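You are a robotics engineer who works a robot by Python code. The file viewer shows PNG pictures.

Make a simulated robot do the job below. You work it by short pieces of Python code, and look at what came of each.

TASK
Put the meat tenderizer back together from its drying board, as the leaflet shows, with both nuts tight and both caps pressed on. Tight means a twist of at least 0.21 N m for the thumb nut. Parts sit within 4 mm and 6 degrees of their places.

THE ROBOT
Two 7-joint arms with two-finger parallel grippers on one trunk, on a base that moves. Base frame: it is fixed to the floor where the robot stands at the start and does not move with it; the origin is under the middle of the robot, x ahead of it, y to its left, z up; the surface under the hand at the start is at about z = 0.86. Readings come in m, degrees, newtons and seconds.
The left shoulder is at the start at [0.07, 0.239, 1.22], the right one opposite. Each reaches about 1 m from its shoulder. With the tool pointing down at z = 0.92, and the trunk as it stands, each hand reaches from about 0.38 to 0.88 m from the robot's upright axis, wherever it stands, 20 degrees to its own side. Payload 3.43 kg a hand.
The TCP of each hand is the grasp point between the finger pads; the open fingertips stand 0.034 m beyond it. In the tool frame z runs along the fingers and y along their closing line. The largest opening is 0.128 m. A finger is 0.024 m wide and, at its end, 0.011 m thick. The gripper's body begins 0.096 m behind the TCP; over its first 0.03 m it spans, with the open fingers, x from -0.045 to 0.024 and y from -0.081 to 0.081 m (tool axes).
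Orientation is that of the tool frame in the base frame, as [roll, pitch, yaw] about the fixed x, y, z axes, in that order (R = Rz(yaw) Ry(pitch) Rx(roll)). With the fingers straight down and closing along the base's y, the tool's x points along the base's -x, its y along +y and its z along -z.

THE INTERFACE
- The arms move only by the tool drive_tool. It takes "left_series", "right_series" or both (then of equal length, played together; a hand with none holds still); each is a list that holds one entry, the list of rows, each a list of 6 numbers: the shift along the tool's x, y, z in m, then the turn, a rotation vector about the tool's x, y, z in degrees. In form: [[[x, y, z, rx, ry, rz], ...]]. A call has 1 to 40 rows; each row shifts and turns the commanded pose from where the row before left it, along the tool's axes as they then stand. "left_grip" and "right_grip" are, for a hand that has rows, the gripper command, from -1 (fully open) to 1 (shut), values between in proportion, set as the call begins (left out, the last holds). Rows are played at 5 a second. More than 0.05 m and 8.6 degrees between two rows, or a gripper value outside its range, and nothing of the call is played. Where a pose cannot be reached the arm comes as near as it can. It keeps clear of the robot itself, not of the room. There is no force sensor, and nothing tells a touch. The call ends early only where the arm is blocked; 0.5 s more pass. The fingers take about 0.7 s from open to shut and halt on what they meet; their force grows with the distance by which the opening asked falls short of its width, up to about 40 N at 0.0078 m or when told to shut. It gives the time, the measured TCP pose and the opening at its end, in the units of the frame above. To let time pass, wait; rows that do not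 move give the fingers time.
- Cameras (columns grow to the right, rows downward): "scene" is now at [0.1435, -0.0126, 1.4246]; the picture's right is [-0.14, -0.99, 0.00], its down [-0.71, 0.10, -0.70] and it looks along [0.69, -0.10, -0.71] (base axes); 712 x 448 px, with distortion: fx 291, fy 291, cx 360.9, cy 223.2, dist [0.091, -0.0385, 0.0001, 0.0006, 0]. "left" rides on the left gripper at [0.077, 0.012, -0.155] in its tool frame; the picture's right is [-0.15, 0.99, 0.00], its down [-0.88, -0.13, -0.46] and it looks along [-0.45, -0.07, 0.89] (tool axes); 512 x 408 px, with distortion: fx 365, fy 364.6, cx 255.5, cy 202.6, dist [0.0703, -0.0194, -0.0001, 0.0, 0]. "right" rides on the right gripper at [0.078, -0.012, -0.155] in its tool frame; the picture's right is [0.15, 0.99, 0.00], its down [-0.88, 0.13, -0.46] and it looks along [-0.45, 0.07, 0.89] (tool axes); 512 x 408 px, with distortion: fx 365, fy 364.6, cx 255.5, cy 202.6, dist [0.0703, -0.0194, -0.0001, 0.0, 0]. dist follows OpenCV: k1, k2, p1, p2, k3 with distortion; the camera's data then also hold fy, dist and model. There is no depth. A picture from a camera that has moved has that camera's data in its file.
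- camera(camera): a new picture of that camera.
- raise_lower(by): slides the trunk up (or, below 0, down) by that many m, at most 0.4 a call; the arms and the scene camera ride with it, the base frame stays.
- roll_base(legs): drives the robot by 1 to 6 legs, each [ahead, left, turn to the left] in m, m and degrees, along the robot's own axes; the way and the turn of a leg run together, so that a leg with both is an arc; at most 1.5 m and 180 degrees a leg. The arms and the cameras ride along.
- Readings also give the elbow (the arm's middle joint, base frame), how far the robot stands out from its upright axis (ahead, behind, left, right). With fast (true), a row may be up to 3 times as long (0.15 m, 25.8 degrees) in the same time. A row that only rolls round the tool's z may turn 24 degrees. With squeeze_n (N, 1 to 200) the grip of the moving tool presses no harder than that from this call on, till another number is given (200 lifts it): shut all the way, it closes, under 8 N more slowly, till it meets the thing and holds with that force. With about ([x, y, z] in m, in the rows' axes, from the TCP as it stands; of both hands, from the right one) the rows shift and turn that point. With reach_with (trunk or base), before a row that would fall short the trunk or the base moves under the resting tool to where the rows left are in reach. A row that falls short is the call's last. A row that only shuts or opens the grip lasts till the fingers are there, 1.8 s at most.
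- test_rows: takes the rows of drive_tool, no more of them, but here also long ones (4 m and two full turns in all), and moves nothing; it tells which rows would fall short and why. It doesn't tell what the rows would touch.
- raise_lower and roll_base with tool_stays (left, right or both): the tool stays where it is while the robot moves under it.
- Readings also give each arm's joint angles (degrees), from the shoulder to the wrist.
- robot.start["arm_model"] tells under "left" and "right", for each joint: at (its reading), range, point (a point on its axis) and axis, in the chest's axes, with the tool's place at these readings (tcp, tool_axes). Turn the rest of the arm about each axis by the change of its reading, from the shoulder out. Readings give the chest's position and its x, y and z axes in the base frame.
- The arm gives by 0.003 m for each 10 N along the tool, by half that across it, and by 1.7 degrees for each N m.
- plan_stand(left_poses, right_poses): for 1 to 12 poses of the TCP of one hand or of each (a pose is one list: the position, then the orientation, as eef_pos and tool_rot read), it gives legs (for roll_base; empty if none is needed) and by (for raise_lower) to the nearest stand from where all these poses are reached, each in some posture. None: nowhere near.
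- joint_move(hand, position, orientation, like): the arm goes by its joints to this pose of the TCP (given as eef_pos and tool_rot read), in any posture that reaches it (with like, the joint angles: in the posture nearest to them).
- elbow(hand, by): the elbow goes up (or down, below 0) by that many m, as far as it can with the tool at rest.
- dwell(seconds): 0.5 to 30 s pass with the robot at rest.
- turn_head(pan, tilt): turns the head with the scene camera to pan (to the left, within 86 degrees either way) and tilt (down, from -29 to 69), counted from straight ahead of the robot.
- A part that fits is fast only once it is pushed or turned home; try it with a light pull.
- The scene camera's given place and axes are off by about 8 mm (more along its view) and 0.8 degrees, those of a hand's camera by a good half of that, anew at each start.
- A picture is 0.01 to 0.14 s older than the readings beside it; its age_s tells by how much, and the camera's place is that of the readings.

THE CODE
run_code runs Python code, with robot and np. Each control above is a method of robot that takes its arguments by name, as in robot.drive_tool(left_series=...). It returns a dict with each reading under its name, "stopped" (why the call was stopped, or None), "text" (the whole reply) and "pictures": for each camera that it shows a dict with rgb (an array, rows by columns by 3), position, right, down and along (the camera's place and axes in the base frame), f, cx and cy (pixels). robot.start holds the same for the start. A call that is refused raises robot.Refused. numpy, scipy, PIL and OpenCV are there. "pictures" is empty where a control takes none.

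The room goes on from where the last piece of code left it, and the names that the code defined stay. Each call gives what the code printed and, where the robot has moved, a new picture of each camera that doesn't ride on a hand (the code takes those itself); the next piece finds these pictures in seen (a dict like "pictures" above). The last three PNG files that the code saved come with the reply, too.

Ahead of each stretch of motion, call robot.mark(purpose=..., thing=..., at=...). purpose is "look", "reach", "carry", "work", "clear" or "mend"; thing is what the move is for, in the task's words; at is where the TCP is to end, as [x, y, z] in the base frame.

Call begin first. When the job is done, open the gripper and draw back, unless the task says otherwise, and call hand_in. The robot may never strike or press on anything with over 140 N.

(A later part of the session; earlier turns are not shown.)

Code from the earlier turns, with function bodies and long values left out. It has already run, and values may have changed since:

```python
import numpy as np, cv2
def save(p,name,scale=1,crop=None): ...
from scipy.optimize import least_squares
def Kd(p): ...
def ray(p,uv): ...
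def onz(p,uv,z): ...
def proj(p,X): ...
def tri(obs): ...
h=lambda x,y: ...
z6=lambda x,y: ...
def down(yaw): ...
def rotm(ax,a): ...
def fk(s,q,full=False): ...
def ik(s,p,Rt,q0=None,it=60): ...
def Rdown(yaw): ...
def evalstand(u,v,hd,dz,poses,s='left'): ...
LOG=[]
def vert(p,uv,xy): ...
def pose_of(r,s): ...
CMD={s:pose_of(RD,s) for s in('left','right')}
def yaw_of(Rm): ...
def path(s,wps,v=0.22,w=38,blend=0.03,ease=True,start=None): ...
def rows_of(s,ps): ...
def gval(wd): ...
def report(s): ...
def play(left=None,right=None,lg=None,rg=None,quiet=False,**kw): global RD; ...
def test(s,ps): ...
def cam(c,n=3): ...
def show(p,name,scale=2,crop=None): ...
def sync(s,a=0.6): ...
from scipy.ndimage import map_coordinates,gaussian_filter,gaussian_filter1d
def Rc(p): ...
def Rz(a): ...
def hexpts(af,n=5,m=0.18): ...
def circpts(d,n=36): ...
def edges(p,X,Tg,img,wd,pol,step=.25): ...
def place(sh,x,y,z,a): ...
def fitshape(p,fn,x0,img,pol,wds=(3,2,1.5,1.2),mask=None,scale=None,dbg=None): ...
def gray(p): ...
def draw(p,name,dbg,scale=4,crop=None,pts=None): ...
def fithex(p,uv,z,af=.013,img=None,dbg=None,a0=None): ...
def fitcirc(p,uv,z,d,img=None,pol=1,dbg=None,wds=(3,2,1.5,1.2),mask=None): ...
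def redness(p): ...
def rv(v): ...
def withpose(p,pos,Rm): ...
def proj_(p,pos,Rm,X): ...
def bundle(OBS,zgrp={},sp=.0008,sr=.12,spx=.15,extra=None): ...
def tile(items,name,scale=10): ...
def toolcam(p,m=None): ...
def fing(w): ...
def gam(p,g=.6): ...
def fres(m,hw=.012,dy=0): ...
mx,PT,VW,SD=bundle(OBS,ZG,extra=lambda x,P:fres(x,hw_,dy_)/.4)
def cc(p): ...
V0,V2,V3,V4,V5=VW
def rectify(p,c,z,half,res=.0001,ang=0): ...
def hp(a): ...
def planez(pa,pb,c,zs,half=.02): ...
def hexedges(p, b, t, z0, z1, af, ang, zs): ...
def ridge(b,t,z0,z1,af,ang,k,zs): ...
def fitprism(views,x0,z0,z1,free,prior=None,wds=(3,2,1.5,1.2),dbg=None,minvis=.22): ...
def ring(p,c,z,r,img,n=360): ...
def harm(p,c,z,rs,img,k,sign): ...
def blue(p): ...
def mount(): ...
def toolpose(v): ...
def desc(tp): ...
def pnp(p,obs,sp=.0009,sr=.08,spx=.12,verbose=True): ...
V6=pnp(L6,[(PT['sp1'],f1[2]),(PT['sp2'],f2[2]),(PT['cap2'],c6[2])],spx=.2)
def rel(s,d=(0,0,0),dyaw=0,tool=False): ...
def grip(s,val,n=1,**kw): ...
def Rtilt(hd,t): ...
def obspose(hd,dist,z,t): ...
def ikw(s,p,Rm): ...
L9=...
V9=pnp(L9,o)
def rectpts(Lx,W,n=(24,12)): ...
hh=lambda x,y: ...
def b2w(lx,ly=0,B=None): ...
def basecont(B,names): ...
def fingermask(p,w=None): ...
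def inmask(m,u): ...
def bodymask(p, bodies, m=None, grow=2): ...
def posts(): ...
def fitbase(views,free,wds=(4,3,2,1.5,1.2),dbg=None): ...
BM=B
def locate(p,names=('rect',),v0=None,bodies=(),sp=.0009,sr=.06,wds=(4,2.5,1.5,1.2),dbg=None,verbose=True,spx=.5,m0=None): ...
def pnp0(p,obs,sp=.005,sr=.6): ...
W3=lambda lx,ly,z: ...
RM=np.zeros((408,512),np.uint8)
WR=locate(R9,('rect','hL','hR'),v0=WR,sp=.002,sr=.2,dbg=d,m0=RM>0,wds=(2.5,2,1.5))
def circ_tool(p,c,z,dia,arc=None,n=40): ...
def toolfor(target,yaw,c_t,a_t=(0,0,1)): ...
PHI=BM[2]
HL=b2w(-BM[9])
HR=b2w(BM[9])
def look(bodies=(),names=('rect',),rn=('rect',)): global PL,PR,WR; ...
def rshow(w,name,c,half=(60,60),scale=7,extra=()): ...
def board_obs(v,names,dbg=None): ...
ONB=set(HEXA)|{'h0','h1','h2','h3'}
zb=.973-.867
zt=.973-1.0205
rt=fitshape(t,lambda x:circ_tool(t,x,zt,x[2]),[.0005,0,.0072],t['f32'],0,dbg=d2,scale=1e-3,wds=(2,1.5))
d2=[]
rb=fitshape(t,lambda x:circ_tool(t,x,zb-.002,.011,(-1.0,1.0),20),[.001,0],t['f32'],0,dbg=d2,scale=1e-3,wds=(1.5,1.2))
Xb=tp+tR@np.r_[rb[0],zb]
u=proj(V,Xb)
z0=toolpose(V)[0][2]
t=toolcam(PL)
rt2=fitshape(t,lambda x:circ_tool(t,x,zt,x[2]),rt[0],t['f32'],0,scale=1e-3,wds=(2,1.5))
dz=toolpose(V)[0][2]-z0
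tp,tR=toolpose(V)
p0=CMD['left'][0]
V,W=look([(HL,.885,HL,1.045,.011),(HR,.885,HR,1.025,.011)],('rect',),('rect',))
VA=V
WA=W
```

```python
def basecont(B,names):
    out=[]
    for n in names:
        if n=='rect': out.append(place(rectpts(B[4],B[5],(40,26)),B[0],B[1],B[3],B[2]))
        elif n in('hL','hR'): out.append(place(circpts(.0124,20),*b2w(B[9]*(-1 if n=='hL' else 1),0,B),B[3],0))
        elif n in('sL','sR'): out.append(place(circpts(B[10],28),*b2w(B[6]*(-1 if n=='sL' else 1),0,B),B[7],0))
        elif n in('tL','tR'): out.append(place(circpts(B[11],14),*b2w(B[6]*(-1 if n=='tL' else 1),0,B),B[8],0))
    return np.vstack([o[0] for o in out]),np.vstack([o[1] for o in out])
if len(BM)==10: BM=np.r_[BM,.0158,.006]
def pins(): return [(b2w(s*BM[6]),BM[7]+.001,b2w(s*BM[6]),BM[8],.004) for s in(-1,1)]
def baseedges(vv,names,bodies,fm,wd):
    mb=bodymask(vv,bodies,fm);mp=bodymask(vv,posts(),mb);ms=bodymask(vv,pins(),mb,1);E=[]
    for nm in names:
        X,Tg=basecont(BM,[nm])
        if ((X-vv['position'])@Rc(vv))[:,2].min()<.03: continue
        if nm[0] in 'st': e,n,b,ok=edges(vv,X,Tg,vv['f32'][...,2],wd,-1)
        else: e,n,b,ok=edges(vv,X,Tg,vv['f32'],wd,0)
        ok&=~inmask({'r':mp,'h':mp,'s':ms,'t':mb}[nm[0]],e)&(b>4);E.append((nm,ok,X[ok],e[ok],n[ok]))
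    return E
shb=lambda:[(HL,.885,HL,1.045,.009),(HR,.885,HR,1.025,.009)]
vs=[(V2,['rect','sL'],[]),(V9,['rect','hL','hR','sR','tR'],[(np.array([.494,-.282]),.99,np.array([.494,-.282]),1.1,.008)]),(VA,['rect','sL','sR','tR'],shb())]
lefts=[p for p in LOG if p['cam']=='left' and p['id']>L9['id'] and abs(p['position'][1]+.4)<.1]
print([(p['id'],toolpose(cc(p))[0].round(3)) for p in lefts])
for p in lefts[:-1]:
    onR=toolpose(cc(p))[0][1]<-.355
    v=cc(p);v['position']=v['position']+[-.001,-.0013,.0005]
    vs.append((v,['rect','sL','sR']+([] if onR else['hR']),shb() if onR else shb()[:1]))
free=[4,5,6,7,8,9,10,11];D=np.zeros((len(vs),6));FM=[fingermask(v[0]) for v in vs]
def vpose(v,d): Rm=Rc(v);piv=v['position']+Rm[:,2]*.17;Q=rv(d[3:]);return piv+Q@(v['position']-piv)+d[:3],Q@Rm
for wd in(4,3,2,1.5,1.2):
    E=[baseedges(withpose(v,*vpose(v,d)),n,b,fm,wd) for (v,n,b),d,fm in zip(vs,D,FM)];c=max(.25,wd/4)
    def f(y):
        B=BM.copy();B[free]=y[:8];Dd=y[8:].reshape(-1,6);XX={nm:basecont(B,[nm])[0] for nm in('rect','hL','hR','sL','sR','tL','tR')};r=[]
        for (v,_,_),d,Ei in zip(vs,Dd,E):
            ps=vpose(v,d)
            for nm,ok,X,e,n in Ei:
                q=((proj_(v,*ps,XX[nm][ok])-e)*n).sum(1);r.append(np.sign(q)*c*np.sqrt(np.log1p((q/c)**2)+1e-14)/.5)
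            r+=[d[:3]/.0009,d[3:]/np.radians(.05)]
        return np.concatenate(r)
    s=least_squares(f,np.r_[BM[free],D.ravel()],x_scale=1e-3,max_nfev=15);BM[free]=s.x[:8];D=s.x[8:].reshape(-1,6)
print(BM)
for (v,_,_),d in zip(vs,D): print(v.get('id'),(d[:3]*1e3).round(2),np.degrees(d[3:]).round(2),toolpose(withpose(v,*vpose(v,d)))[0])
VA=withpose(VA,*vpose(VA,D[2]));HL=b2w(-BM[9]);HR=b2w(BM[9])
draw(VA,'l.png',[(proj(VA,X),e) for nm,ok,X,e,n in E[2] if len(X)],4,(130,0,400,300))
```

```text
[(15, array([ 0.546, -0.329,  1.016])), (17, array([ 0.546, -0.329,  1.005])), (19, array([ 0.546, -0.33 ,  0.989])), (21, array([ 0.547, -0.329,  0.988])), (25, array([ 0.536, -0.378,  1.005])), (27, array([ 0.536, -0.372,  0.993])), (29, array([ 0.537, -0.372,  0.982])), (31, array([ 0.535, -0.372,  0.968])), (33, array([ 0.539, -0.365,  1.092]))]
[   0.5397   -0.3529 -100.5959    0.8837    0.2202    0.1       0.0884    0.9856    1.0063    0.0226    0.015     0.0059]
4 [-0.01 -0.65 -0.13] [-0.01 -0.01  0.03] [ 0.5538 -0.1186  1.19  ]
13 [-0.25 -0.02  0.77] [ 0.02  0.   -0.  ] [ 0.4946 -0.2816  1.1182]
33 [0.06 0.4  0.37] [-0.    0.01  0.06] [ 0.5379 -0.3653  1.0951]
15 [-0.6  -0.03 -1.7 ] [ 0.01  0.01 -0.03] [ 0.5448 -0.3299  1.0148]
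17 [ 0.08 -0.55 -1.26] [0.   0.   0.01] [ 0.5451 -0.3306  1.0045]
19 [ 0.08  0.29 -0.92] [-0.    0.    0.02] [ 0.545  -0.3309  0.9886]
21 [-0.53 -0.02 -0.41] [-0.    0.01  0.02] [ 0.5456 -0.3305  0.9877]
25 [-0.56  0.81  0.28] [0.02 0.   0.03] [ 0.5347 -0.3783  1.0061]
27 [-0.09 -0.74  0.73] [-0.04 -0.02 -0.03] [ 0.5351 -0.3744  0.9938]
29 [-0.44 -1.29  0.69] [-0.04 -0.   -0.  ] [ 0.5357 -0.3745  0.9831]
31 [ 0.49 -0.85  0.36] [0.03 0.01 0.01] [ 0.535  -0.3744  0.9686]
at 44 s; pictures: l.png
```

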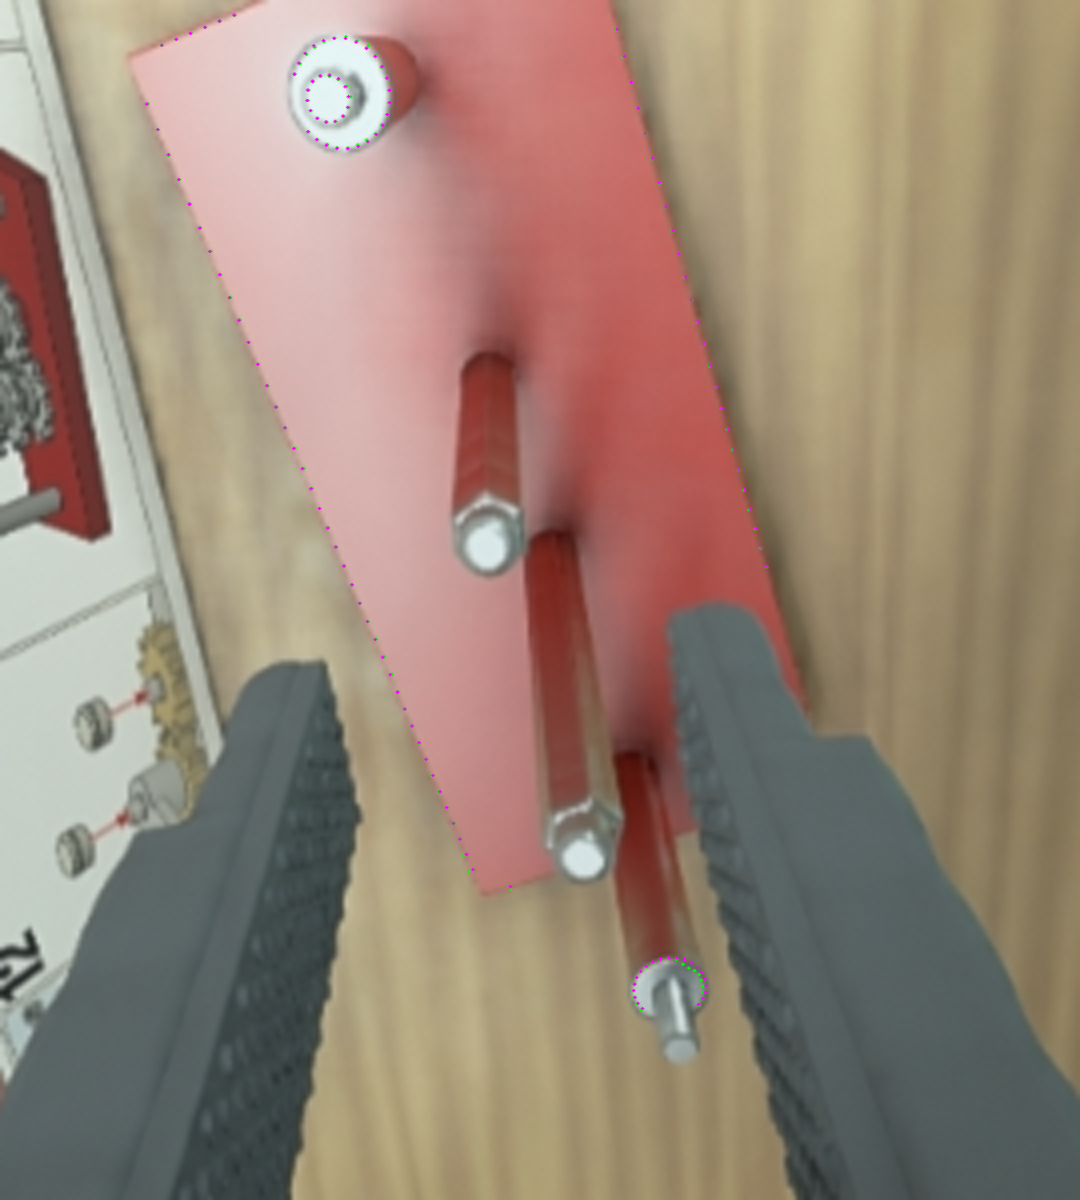

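```python
OFFL=np.array([-.001,-.0013,.0003])
def locate(p,names=('rect','sL','sR','tR'),v0=None,bodies=(),sp=.001,sr=.05,wds=(3,2,1.5,1.2),dbg=None,verbose=True,spx=.5,m0=None,starts=None):
    left=p['cam']=='left'
    if v0 is None: v0=cc(p);v0['position']=v0['position']+OFFL
    fm=fingermask(p) if left else m0;best=None;ax=np.r_[Rz(BM[2])[:2,0],0]
    for st in starts or ((0,-.0022,.0022) if left else (0,)):
        d=np.r_[ax*st,0,0,0]
        for wd in wds:
            E=baseedges(withpose(p,*vpose(v0,d)),names,bodies,fm,wd);X,e,n=[np.vstack([a[i] for a in E]) for i in(2,3,4)];c=max(.25,wd/4)
            def f(y):
                r=((proj_(p,*vpose(v0,y),X)-e)*n).sum(1);r=np.sign(r)*c*np.sqrt(np.log1p((r/c)**2)+1e-14)
                return np.r_[r/spx,y[:3]/sp,y[3:]/np.radians(sr)]
            s=least_squares(f,d,x_scale=1e-3,max_nfev=20);d=s.x
        r=((proj_(p,*vpose(v0,d),X)-e)*n).sum(1);sc=np.exp(-(r/.4)**2).sum()-.3*(s.fun[-6:]**2).sum()
        if best is None or sc>best[0]: best=(sc,d,X,e,r,s)
    sc,d,X,e,r,s=best;vv=withpose(p,*vpose(v0,d));vv['sd']=np.sqrt(np.diag(np.linalg.inv(s.jac.T@s.jac)))[:3]
    if verbose: print('locate',p['cam'],(d[:3]*1e3).round(2),np.degrees(d[3:]).round(2),'n',len(X),'med',np.median(abs(r)).round(2),'sd',(vv['sd']*1e3).round(2))
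    if dbg is not None: dbg.append((proj(vv,X),e))
    return vv
def look(bodies=None,names=('rect','sL','sR','tR'),right=True):
    global PL,PR
    bodies=shb() if bodies is None else bodies
    PL=cam('left');d=[];v=locate(PL,names,bodies=bodies,dbg=d);v['dbg']=d;w=None
    if right:
        PR=cam('right');w0=withpose(PR,WR['position'],Rc(WR));d=[]
        w=locate(PR,('rect',),v0=w0,bodies=bodies,sp=.0007,sr=.1,dbg=d,m0=RM>0,wds=(2.5,2,1.5),verbose=False);w['dbg']=d
    print(desc(toolpose(v)));return v,w
SH={'L':dict(xy=HL.copy(),z=1.040,a=49.1,h=HL),'R':dict(xy=HR.copy(),z=1.0145,a=64.5,h=HR)}
def tipfit(v,k,dbg=None,rad=7):
    s=SH[k];u=proj(v,np.r_[s['xy'],s['z']]);im=gaussian_filter(v['f32'][...,2],2.0);x,y=np.round(u).astype(int)
    w=im[y-rad:y+rad+1,x-rad:x+rad+1];j,i=np.unravel_index(w.argmax(),w.shape)
    return fitcirc(v,(x-rad+i,y-rad+j),s['z'],.0062,img=blue(v),pol=-1,dbg=dbg,wds=(2,1.5,1.2))
d=[];dd={}
for k in 'LR':
    f=tipfit(VA,k,d);s=SH[k];print(k,f,(f[0][:2]-s['h'])*1e3)
    d1={};x,e=fitprism([(VA,np.linspace(.90,s['z']-.02,25)),(WA,np.linspace(.90,s['z']-.02,25))],np.r_[s['h'],f[0][:2],.0119,s['a']],.884,s['z'],[2,3,5],dbg=d1);print(x,e,(x[2:4]-s['h'])*1e3)
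    for i in d1: dd.setdefault(i,[]).extend(d1[i])
draw(VA,'l.png',d+dd[0],7,(220,70,310,240));rshow(WA,'r.png',np.r_[BM[:2],.97],(60,110),5,dd[1]+[(proj(WA,[np.r_[SH[k]['h'],SH[k]['z']] for k in 'LR']),None)])
```

```text
L (array([ 0.5444, -0.3302,  0.0064]), 0.13142848209243901, array([275.3824, 214.3772])) [0.5683 0.4447]
[ 0.5438 -0.3307  0.5442 -0.3304  0.0119 48.9344] 0.2096929649339421 [0.3888 0.3375]
R (array([ 0.5359, -0.3745,  0.0066]), 0.19234367540145256, array([251.1828, 136.4433])) [0.4004 0.6267]
[ 0.5355 -0.3751  0.5361 -0.3744  0.0119 60.311 ] 0.278350710930513 [0.5446 0.7472]
at 44 s; pictures: l.png, r.png
```

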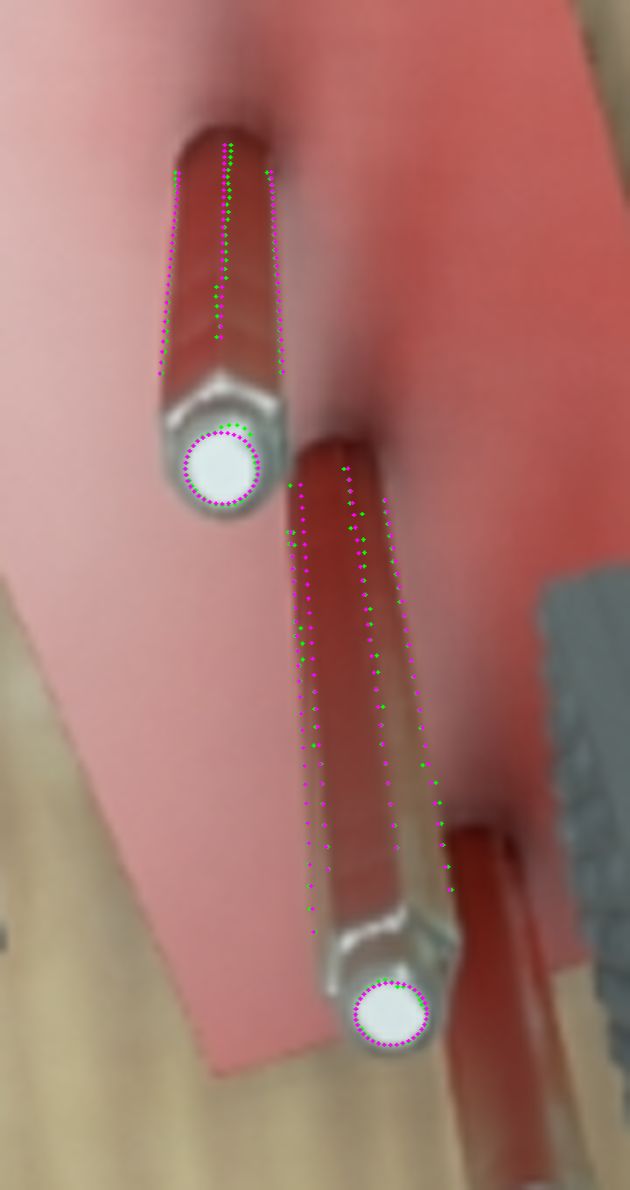

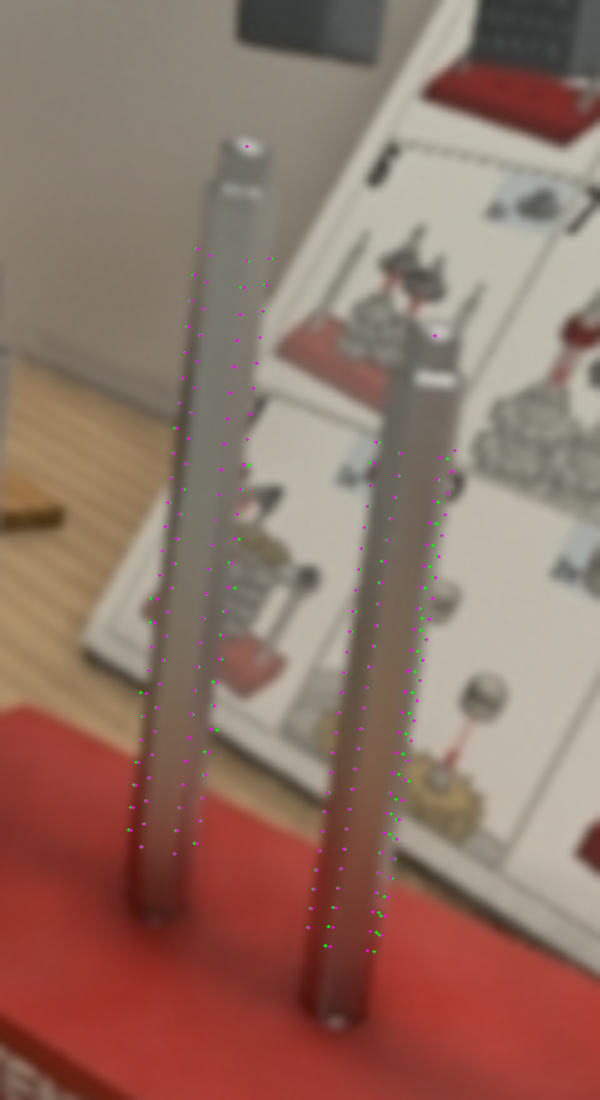

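```python
def chevron(v,xy,z,a0,dbg=None,span=16):
    im=v['f32'][...,2];im=gaussian_filter(im,.4)-gaussian_filter(im,2.0);d=v['position'][:2]-xy;az=np.degrees(np.arctan2(d[1],d[0]));best=(-1e9,)
    ax=np.array([np.cos(np.radians(az)),np.sin(np.radians(az))]);ay=np.array([-ax[1],ax[0]]);res=[]
    P,T=hexpts(.0114,9,.06);nn=np.repeat(np.arange(6)*60+30,9)
    for a in np.arange(a0-span,a0+span+.1,1.):
        w=np.clip(np.cos(np.radians(nn+a-az))+.1,0,.6);X0=place((P,T),*xy,z,a)[0];b=(-1e9,)
        for dz in np.arange(-.0015,.0016,.0005):
            for dy in(-.0003,-.00015,0,.00015,.0003):
                u=proj(v,X0+np.r_[ay*dy,dz]);sc=(np.clip(map_coordinates(im,[u[:,1],u[:,0]],order=1),-15,25)*w).sum()/w.sum()
                if sc>b[0]: b=(sc,a,dz,dy,u[w>0])
        res.append(b)
    sc=np.array([r[0] for r in res]);i=sc.argmax();w=np.clip(sc-sc[i]*.93,0,None);a=(w*[r[1] for r in res]).sum()/w.sum()
    if dbg is not None: dbg.append((res[i][4],None))
    return round(a,1),round(sc[i],1),round(res[i][2]*1e3,1),round(res[i][3]*1e3,2)
d=[]
print(chevron(V6,np.array([.954,.2229]),1.0454-.009,32,d),chevron(V5,np.array([.954,.2229]),1.0454-.009,32),chevron(V4,np.array([.9278,.1746]),1.0196-.009,32),chevron(V5,np.array([.9278,.1746]),1.0196-.009,32))
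d1=[];print(chevron(VA,HL+.0003,1.031,49,d1),chevron(VA,HR+.0005,1.0055,64,d1))
SH['L']['xy']=HL+.0003;SH['R']['xy']=HR+.0005;SH['R']['a']=63
CMD['left']=toolpose(VA)
ZERO=dict(st1=3.0,st2=1.3,st3=86.4,st4=-39.5,st5=63.3,st6=67.3,st7=-30.9,st8=65.5)
k='st8';robot.mark(purpose='reach',thing='star blade',at=[float(PT[k][0]),float(PT[k][1]),.906])
play(left=path('left',[([.56,-.22,1.095],64),(np.r_[PT[k][:2],.99],58),(np.r_[PT[k][:2],.945],58)],v=[.22,.22,.12]))
P=cam('left');v=cc(P);o=board_obs(v,ONB);print([a[2] for a in o]);V=pnp(P,o);print(desc(toolpose(V)))
show(P,'l.png');im=rectify(V,PT[k],.870,.035,.00008);save(im.clip(0,255).astype(np.uint8),'r.png');tile([(VA,d1,(230,115,275,160)),(VA,d1,(252,185,297,230))],'s.png',12)
```

```text
code41:13: RuntimeWarning: invalid value encountered in scalar divide
  sc=np.array([r[0] for r in res]);i=sc.argmax();w=np.clip(sc-sc[i]*.93,0,None);a=(w*[r[1] for r in res]).sum()/w.sum()
(np.float64(22.0), np.float64(3.7), np.float64(1.5), 0.3) (np.float64(nan), np.float64(-2.0), np.float64(1.5), 0.3) (np.float64(nan), np.float64(-2.3), np.float64(1.5), 0.3) (np.float64(nan), np.float64(-1.6), np.float64(1.5), -0.3)
(np.float64(40.0), np.float64(6.6), np.float64(1.5), -0.3) (np.float64(59.4), np.float64(8.2), np.float64(1.5), -0.3)
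left t 47.7 pos [0.5991 0.0222 0.9432] yaw 58.2 err mm [-0.8  1.8 -1.8] deg [0.05 0.08 0.2 ] w 0.0434 q [94.6, 59.7, -103.0, 128.0, -93.9, 81.5, -23.2] chz 1.22 stop None
['st6', 'st7', 'st8']
pnp [-0.74  0.33 -0.21] [-0.01  0.01  0.03] res [0.01 0.03 0.01]
pos [0.5997 0.0223 0.9416] yaw 58.16 tilt [-0.1   0.19]
at 48 s; pictures: scene, l.png, r.png, s.png
```

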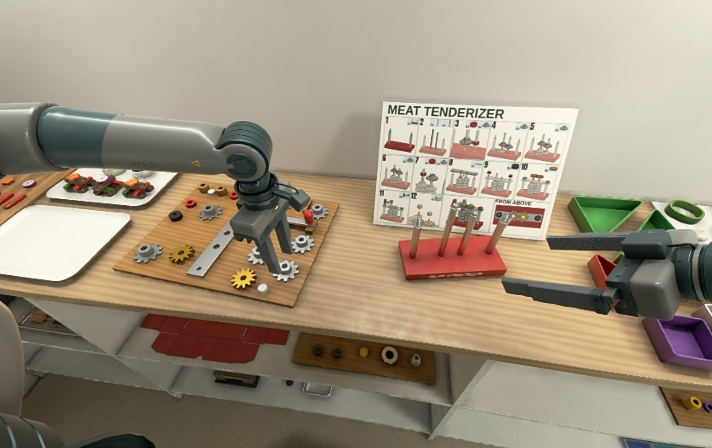

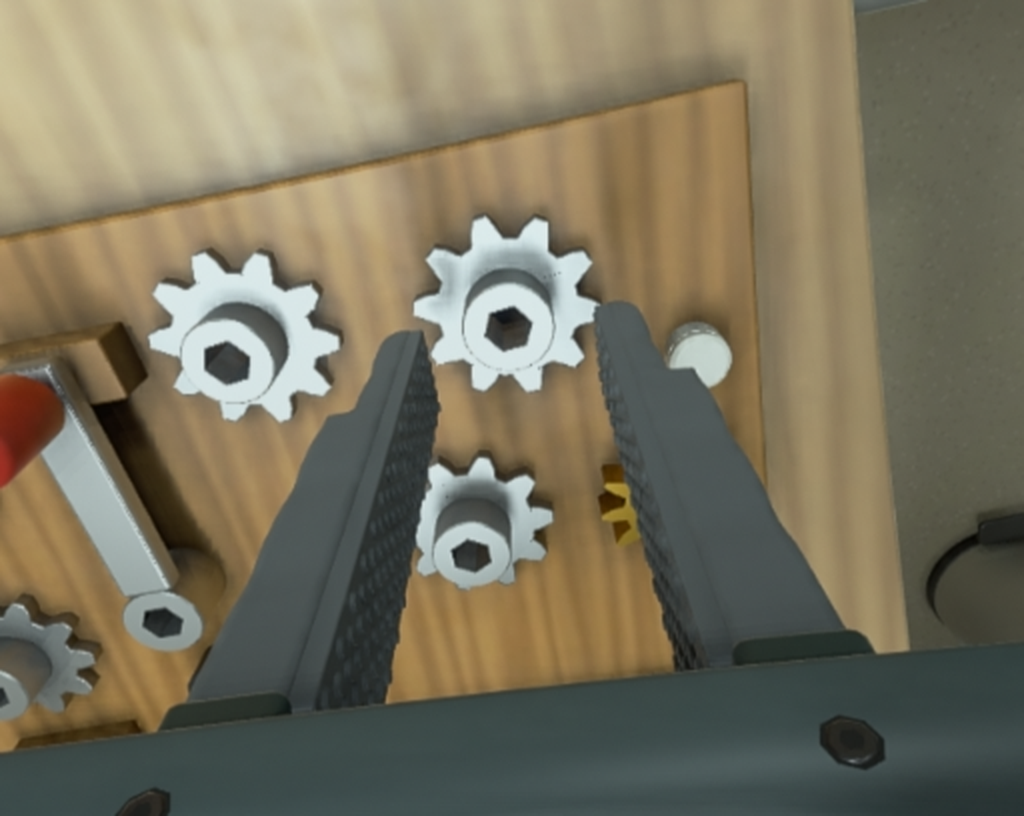

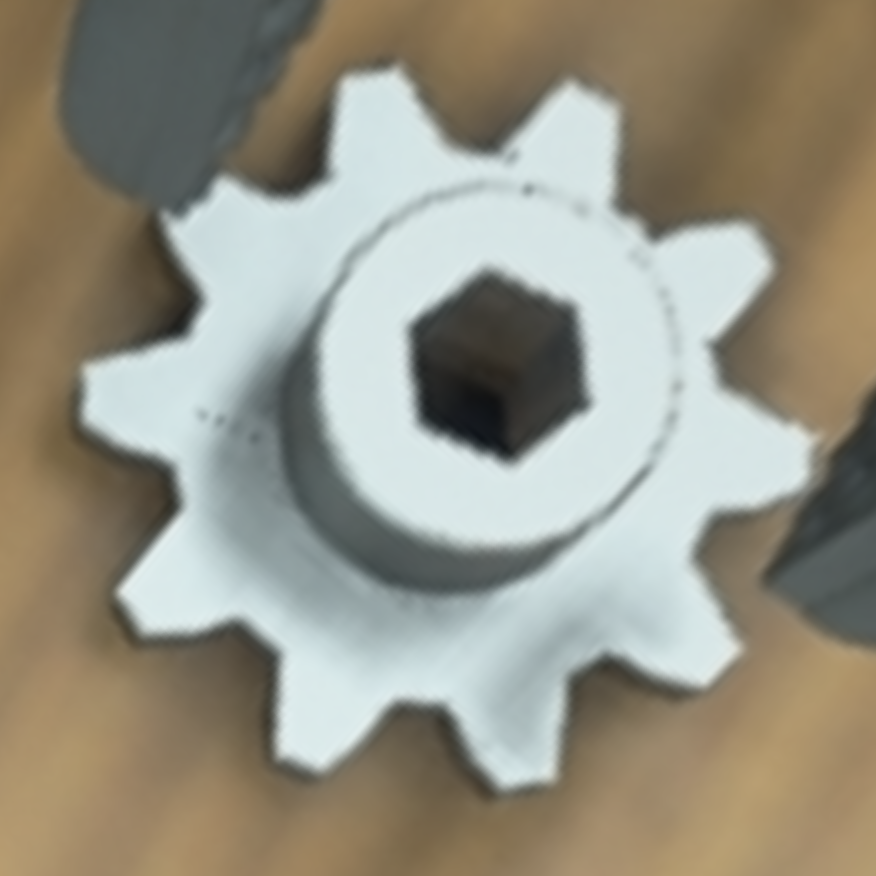

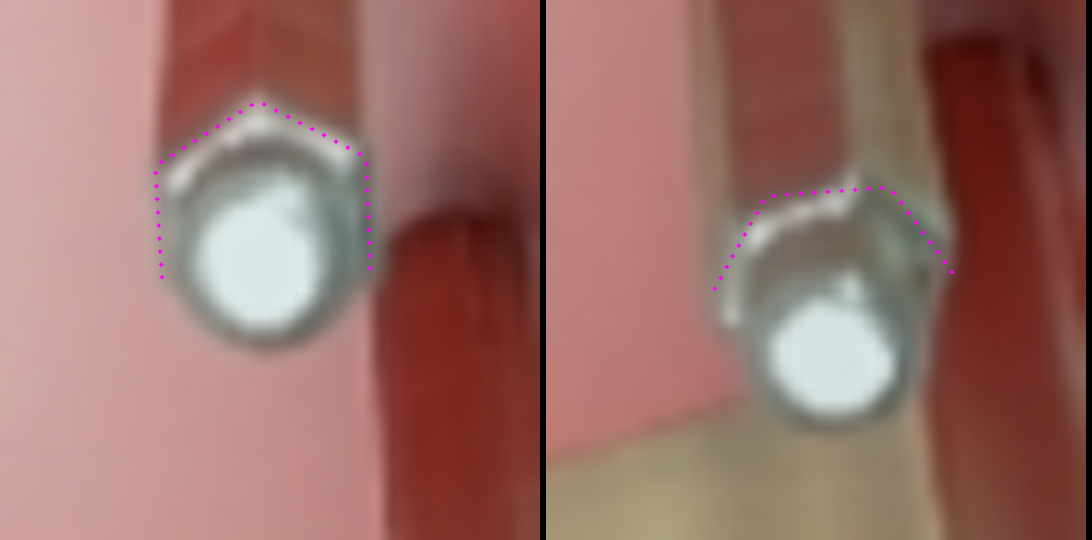

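```python
def starpts(g,N=10):
    rt,rr,wt,wr=g;P=[];T=[]
    def seg(a,b,n):
        t=np.linspace(.25,.75,n)[:,None];a=np.array(a);b=np.array(b);P.append(a*(1-t)+b*t);T.append(np.repeat([(b-a)/np.linalg.norm(b-a)],n,0))
    xr=np.sqrt(rr*rr-wr*wr);seg((xr,-wr),(rt,-wt),3);seg((rt,-wt),(rt,wt),2);seg((rt,wt),(xr,wr),3)
    if N==10: seg((xr,wr),Rz(36)[:2,:2]@[xr,-wr],1);P[-1]=np.array([[rr*np.cos(np.pi/N),rr*np.sin(np.pi/N)]])
    P=np.vstack(P);T=np.vstack(T);return np.vstack([P@Rz(360/N*k)[:2,:2].T for k in range(N)]),np.vstack([T@Rz(360/N*k)[:2,:2].T for k in range(N)])
fm=fingermask(V)
for k in('st8','st6','st7'):
    d=[];r=fitshape(V,lambda x:place(starpts(x[2:]),PT[k][0],PT[k][1],x[0],x[1]),[.873,ZERO[k],.029,.0215,.0022,.0052],blue(V),-1,mask=lambda X,e:~inmask(fm,e),dbg=d);print(k,r)
    if k=='st8': SG=r[0][2:];d8=d
print(fitcirc(V,proj(V,PT['st8']),.8893,.026,pol=-1,wds=(2,1.5),mask=lambda X,e:e[:,1]<proj(V,PT['st8'])[1]))
def chevron(v,xy,z,a0,dbg=None,span=16,af=.0108):
    im=v['f32'][...,2];im=gaussian_filter(im,.4)-gaussian_filter(im,2.0);d=v['position'][:2]-xy;az=np.degrees(np.arctan2(d[1],d[0]))
    ax=np.array([np.cos(np.radians(az)),np.sin(np.radians(az))]);ay=np.array([-ax[1],ax[0]]);res=[]
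    P,T=hexpts(af,9,.06);nn=np.repeat(np.arange(6)*60+30,9)
    G=np.array([np.r_[ay*dy,dz] for dz in np.arange(-.002,.0021,.0004) for dy in(-.0003,-.00015,0,.00015,.0003)])
    for a in np.arange(a0-span,a0+span+.1,1.):
        w=np.clip(np.cos(np.radians(nn+a-az))-.2,0,.4);X0=place((P,T),*xy,z,a)[0]
        u=proj(v,(X0[None]+G[:,None]).reshape(-1,3));s=(np.clip(map_coordinates(im,[u[:,1],u[:,0]],order=1),-15,30).reshape(len(G),-1)*w).sum(1)/w.sum();j=s.argmax()
        res.append((s[j],a,G[j,2],G[j,:2]@ay,u.reshape(len(G),-1,2)[j][w>0]))
    sc=np.array([r[0] for r in res]);i=sc.argmax();w=np.clip(sc-sc[i]+.07*abs(sc[i]),0,None);a=(w*[r[1] for r in res]).sum()/w.sum()
    if dbg is not None: dbg.append((res[i][4],None))
    return tuple(float(x) for x in(round(a,1),round(sc[i],1),round(res[i][2]*1e3,1),round(res[i][3]*1e3,2)))
for af in(.0098,.0103,.0108,.0113):
    print(af,chevron(V6,np.array([.954,.2229]),1.0454-.007,32,af=af),chevron(V5,np.array([.954,.2229]),1.0454-.007,32,af=af),chevron(V4,np.array([.9278,.1746]),1.0196-.007,32,af=af),chevron(V5,np.array([.9278,.1746]),1.0196-.007,32,af=af),chevron(VA,HL+.0003,1.033,49,af=af),chevron(VA,HR+.0005,1.0075,64,af=af))
draw(V,'l.png',d8,8,(195,95,315,205))
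```

```text
st8 (array([ 0.8729, 66.4664,  0.0289,  0.0217,  0.0023,  0.0051]), 0.11342063314818823, np.float64(0.8333333333333334))
st6 (array([ 0.8728, 67.3181,  0.0289,  0.0218,  0.0023,  0.0052]), 0.1452929837412098, np.float64(0.8222222222222222))
st7 (array([  0.8729, -30.9195,   0.0288,   0.0219,   0.0025,   0.0051]), 0.1814629902916095, np.float64(0.6444444444444445))
(array([0.5992, 0.0196, 0.0251]), 0.08140588047816799, array([253.7325, 162.5166]))
0.0098 (32.5, 28.5, -0.8, -0.3) (33.2, 22.6, 0.4, 0.0) (28.7, 22.9, 0.4, 0.0) (27.0, 16.5, 2.0, 0.0) (56.7, 18.2, 0.4, 0.3) (66.0, 27.7, -1.2, -0.3)
0.0103 (32.4, 26.8, -0.4, -0.3) (32.6, 22.3, 1.2, 0.0) (29.8, 22.6, 0.8, 0.0) (28.3, 14.3, 2.0, -0.15) (56.7, 18.0, 0.8, 0.3) (66.3, 26.7, 0.0, -0.3)
0.0108 (32.4, 25.0, 0.0, -0.3) (32.7, 21.1, 1.6, 0.3) (30.4, 21.6, 1.2, 0.15) (26.7, 8.8, 2.0, -0.3) (56.8, 17.4, 1.2, 0.15) (66.5, 25.5, 1.2, -0.3)
0.0113 (33.4, 23.4, 0.4, -0.3) (32.5, 19.8, 2.0, 0.15) (30.8, 20.7, 1.6, 0.15) (32.5, 3.5, 2.0, -0.3) (58.1, 17.2, 2.0, 0.15) (67.8, 24.4, 2.0, -0.3)
at 48 s; pictures: l.png
```

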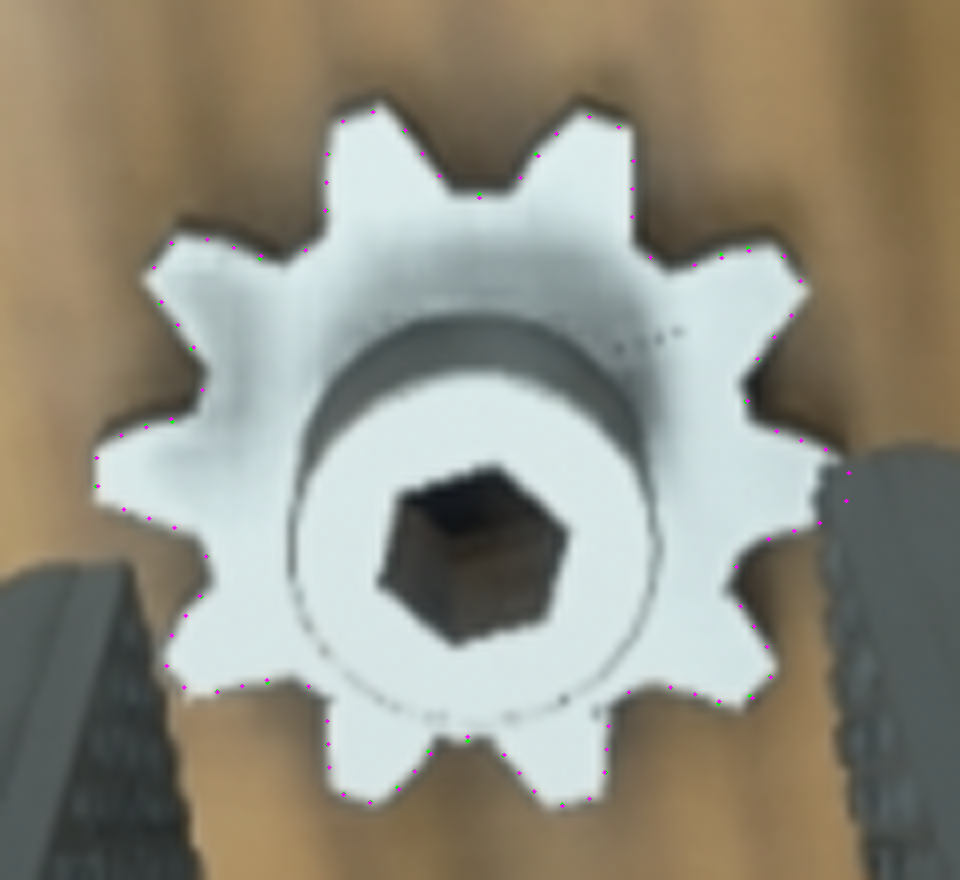

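```python
def pickdown(V,xy,z,yaw,g=1,**kw):
    CMD['left']=toolpose(V);p0=CMD['left'][0]
    play(left=path('left',[(np.r_[xy,p0[2]-.4*(p0[2]-z)],yaw),(np.r_[xy,z],yaw)],v=[.08,.06]),quiet=True)
    grip('left',g,**kw)
def flipT(X,T): return X,-T
def inhand_star(P,x0,dbg=None):
    # tool frame; angle is the world angle minus tool yaw
    t=toolcam(P);fm=fingermask(P);sg=starpts(SG)
    def tl(sh,x,y,z,a):
        X,T=place(sh,0,0,0,a);X=X*[-1,1,1]+[x,y,z];return X,T*[-1,1,1]
    u=proj(t,[x0[0],x0[1],x0[2]-.0164])
    r0=fitshape(t,lambda x:tl(hexpts(.0126),x[0],x[1],x0[2]-.0164,x0[3]+30),x0[:2],gray(P),1,wds=(5,3,2),scale=1e-3)
    x0=np.r_[r0[0],x0[2:]];hub=bodymask(t,[(x0[:2],x0[2],x0[:2],x0[2]-.0164,.0137)],fm,1)
    r=fitshape(t,lambda x:tl(sg,*x),x0,blue(P),-1,mask=lambda X,e:~inmask(hub,e),dbg=dbg,scale=[1e-3,1e-3,1e-3,3],wds=(3,2,1.5,1.2))
    x=r[0];r2=fitshape(t,lambda y:tl(hexpts(y[2]),y[0],y[1],x[2]-.0164,y[3]),[x[0],x[1],.0127,x[3]+30],gray(P),1,wds=(2,1.5,1.2),dbg=dbg,scale=[1e-3,1e-3,1e-3,3])
    print('in hand: disc',(x[:3]*1e3).round(2),'ang %.1f res %.2f n %.2f'%(x[3],r[1],r[2]),'| hex',(r2[0][:3]*1e3).round(2),'ang %.1f res %.2f'%(r2[0][3]-30,r2[1]))
    return x,r2[0]
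k='st8';pickdown(V,PT[k][:2],.909,58)
Pg=cam('left');ONB.discard(k)
robot.mark(purpose='carry',thing='star blade',at=[float(HL[0]),float(HL[1]),.947])
play(left=path('left',[rel('left',(0,0,.04))],v=.12))
P=cam('left');d=[];xs,xh=inhand_star(Pg,[0,0,.036,8.4]);xs,xh=inhand_star(P,[0,0,.036,8.4],d)
tile([(Pg,[],(180,100,340,260)),(P,d,(180,100,340,260))],'l.png',5)
```

```text
left t 49.6 pos [0.6011 0.0205 0.9106] yaw 58.0 err mm [1.2 0.1 1.6] deg [-0.03  0.14 -0.  ] w 0.0253 q [90.3, 58.9, -104.4, 126.8, -98.5, 78.5, -23.1] chz 1.2252 stop None
left t 50.7 pos [0.6006 0.0207 0.9502] yaw 58.0 err mm [0.7 0.3 1.2] deg [-0.03  0.14 -0.  ] w 0.0253 q [93.8, 59.6, -101.8, 127.9, -93.7, 82.1, -23.4] chz 1.2252 stop None
in hand: disc [ 0.32 -0.15 36.63] ang 8.7 res 0.12 n 0.44 | hex [ 0.25 -0.06 12.58] ang 9.0 res 0.06
in hand: disc [ 0.07 -0.2  37.26] ang 8.7 res 0.11 n 0.44 | hex [-0.01 -0.1  12.68] ang 8.9 res 0.05
at 51 s; pictures: scene, l.png
```

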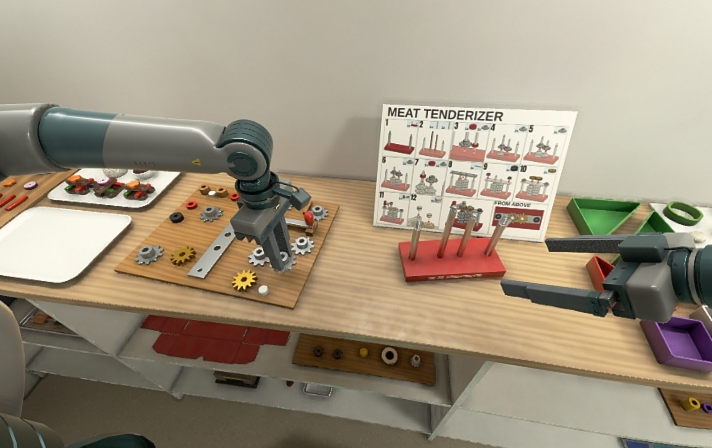

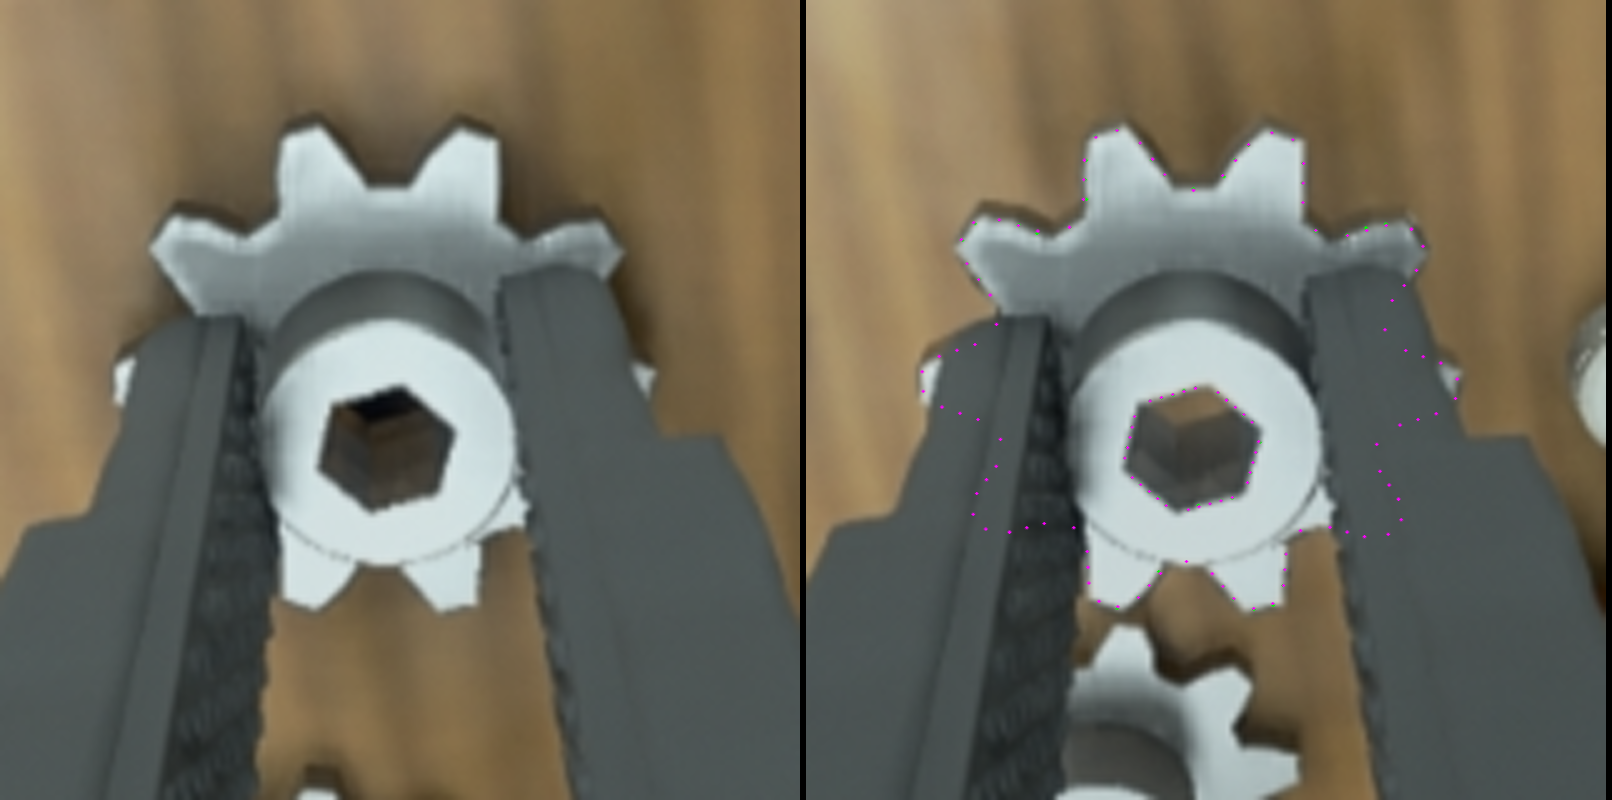

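```python
HELD=dict(c=np.array([.0003,-.00015,.0425]),a=8.7)   # bottom centre in tool frame; flat normal angle relative to tool yaw
def flatdir(k,near): a=SH[k]['a']+30;return a+60*np.round((near-a)/60)
TGT={'L':PHI+180,'R':PHI+195}
def hover(k,via=None,clear=.006):
    s=SH[k];yaw=flatdir(k,TGT[k])-HELD['a'] if 'yaw' not in HELD else HELD['yaw'];g=toolfor(np.r_[s['xy'],s['z']+clear],yaw,HELD['c']);p0=CMD['left'][0]
    zs=1.040+.018+HELD['c'][2];y0=yaw_of(CMD['left'][1]);mid=np.r_[HL+[.02,.11],zs]
    f=np.linalg.norm(mid-p0)/(np.linalg.norm(mid-p0)+.06)
    w=[(mid,y0+f*(yaw-y0)),(np.r_[g[0][:2],zs-.003],yaw),g]
    play(left=path('left',(via or [])+w,v=[.22]*len(via or [])+[.22,.16,.06]))
def state(k,V):
    tp,tR=toolpose(V);Xb=tp+tR@HELD['c'];s=SH[k];f=np.clip((Xb[2]-BM[3])/(s['z']-BM[3]),0,1);ax=s['h']+f*(s['xy']-s['h'])
    da=(yaw_of(tR)+HELD['a']-s['a']-30+30)%60-30
    print('part bottom - axis mm',((Xb[:2]-ax)*1e3).round(2),'z %.4f'%Xb[2],'vs tip %.1f'%((Xb[2]-s['z'])*1e3),'hex err %.1f'%da);return Xb,da
def heldbody(P=None):
    p,Rm=CMD['left'];c=p+Rm@HELD['c'];return [(c[:2],c[2]-.002,c[:2],c[2]+HELD.get('h',.008),HELD.get('r',.033))]
STACK=[]
def bodies(): return shb()+STACK+(heldbody() if HELD else [])
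hover('L')
V,W=look(bodies());Xb,da=state('L',V)
draw(V,'l.png',V['dbg'],2.5);rshow(W,'r.png',Xb,(60,50),8,[(proj(W,[Xb,np.r_[SH['L']['xy'],SH['L']['z']]]),None)])
```

```text
left t 54.7 pos [ 0.5444 -0.3282  1.0902] yaw 70.2 err mm [0.3 1.9 1.7] deg [-0.07 -0.19 -0.2 ] w 0.0253 q [103.7, 10.9, -92.9, 88.3, -77.0, 89.9, -2.5] chz 1.2212 stop None
locate left [-0.85  0.16  2.1 ] [-0.    0.01  0.01] n 50 med 0.12 sd [0.27 0.98 0.49]
pos [ 0.5431 -0.3294  1.0922] yaw 70.26 tilt [ 0.12 -0.24]
part bottom - axis mm [-0.89  0.51] z 1.0497 vs tip 9.7 hex err -0.1
at 55 s; pictures: scene, l.png, r.png
```

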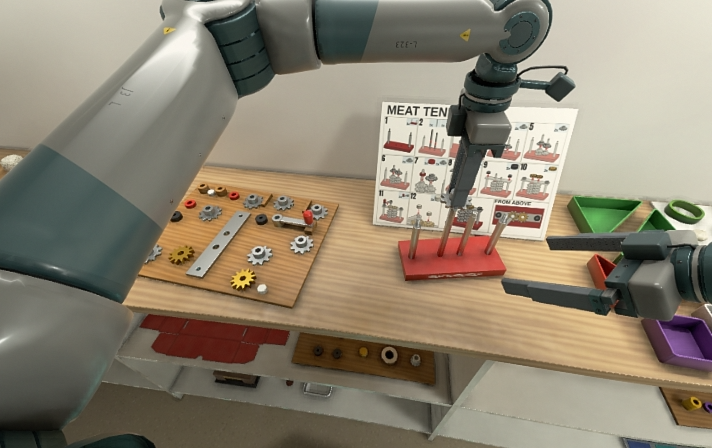

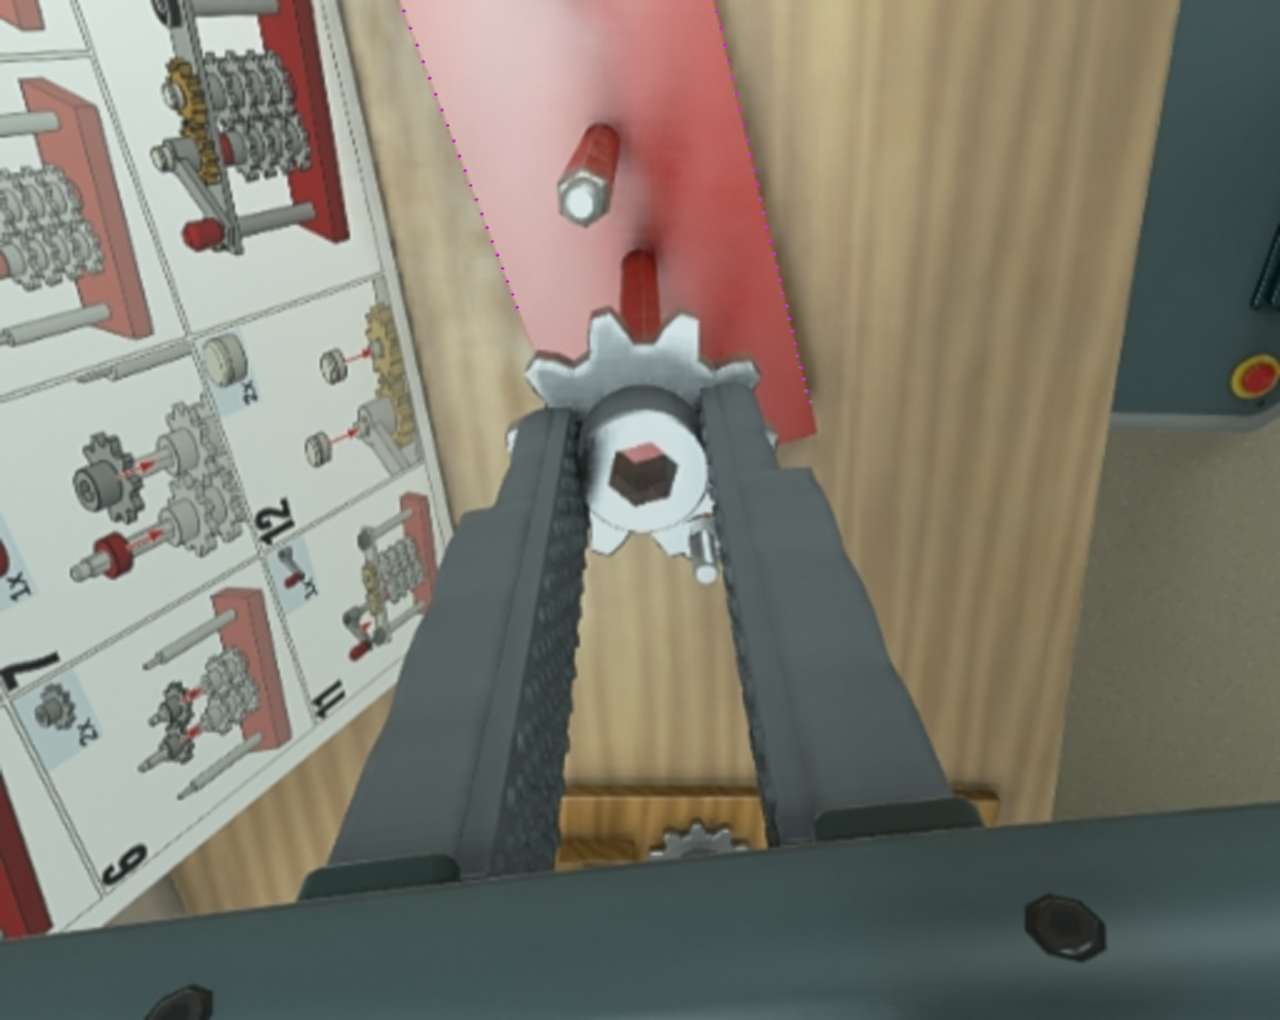

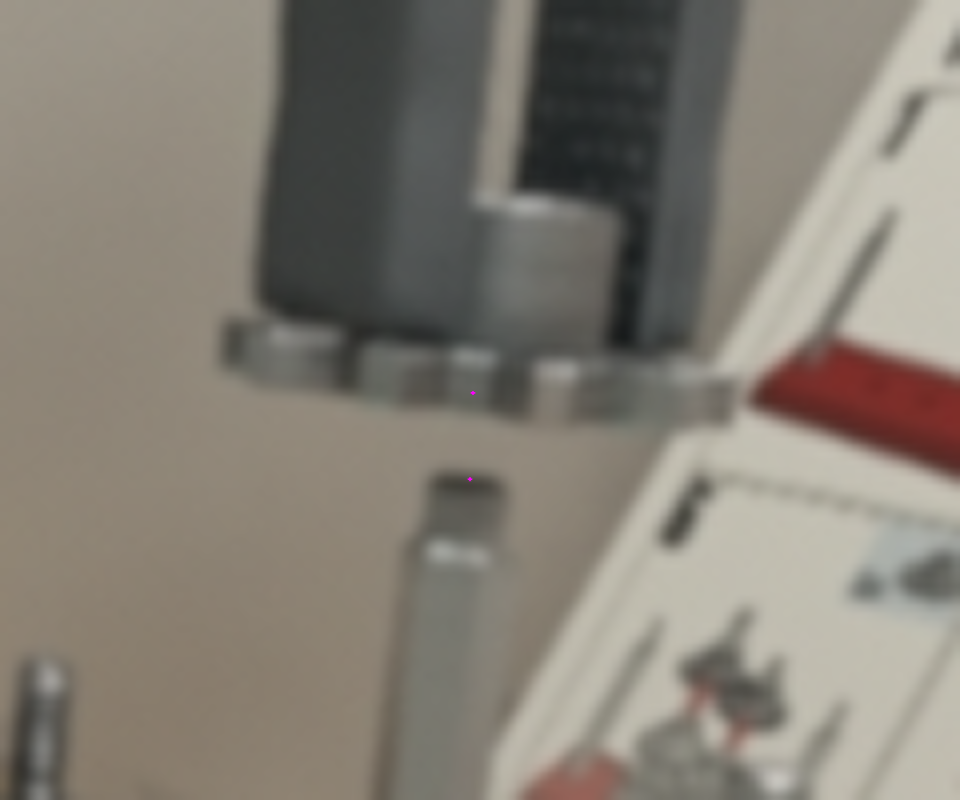

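```python
SH['L']['tip']=np.array([.5444,-.3302]);SH['R']['tip']=np.array([.5359,-.3745])
_bc=basecont
def basecont(B,names):
    if names[0] in('pL','pR'): s=SH[names[0][1]];return place(circpts(.0064,20),*s['tip'],s['z'],0)
    return _bc(B,names)
def heldmask(P,fm):
    if not HELD: return fm
    c=HELD['c'];return bodymask(toolcam(P),[(c[:2],c[2],c[:2],c[2]-HELD.get('h',.006),HELD.get('r',.0295)),(c[:2],c[2],c[:2],c[2]-HELD.get('H',.022),.014)],fm,2)
def baseedges(vv,names,bodies,fm,wd):
    fm=heldmask(vv,fm) if vv['cam']=='left' else fm
    mb=bodymask(vv,bodies,fm);mp=bodymask(vv,posts(),mb);ms=bodymask(vv,pins(),mb,1);E=[]
    for nm in names:
        X,Tg=basecont(BM,[nm])
        if ((X-vv['position'])@Rc(vv))[:,2].min()<.03: continue
        if nm[0] in 'stp': e,n,b,ok=edges(vv,X,Tg,vv['f32'][...,2],wd,-1)
        else: e,n,b,ok=edges(vv,X,Tg,vv['f32'],wd,0)
        ok&=~inmask({'r':mp,'h':mp,'s':ms,'t':mb,'p':fm}[nm[0]],e)&(b>4);E.append((nm,ok,X[ok],e[ok],n[ok]))
    return E
NM=('rect','sL','sR','tR','tL','pL','pR')
def bodies(): return shb()+STACK
def look(bodies_=None,names=None,right=True):
    global PL,PR
    b=bodies() if bodies_ is None else bodies_
    PL=cam('left');d=[];v=locate(PL,names or NM,bodies=b,dbg=d);v['dbg']=d;w=None
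    if right:
        PR=cam('right');w0=withpose(PR,WR['position'],Rc(WR));d=[]
        w=locate(PR,('rect',),v0=w0,bodies=b+(heldbody() if HELD else []),sp=.0007,sr=.1,dbg=d,m0=RM>0,wds=(2.5,2,1.5),verbose=False);w['dbg']=d
    print(desc(toolpose(v)));return v,w
V,W=look();Xb,da=state('L',V)
draw(V,'l.png',V['dbg'],5,(170,20,350,260))
```

```text
locate left [-0.75  0.21  1.74] [-0.01  0.02  0.01] n 80 med 0.21 sd [0.15 0.15 0.45]
pos [ 0.5432 -0.3293  1.0918] yaw 70.26 tilt [ 0.1  -0.24]
part bottom - axis mm [-0.8   0.55] z 1.0493 vs tip 9.3 hex err -0.1
at 55 s; pictures: l.png
```

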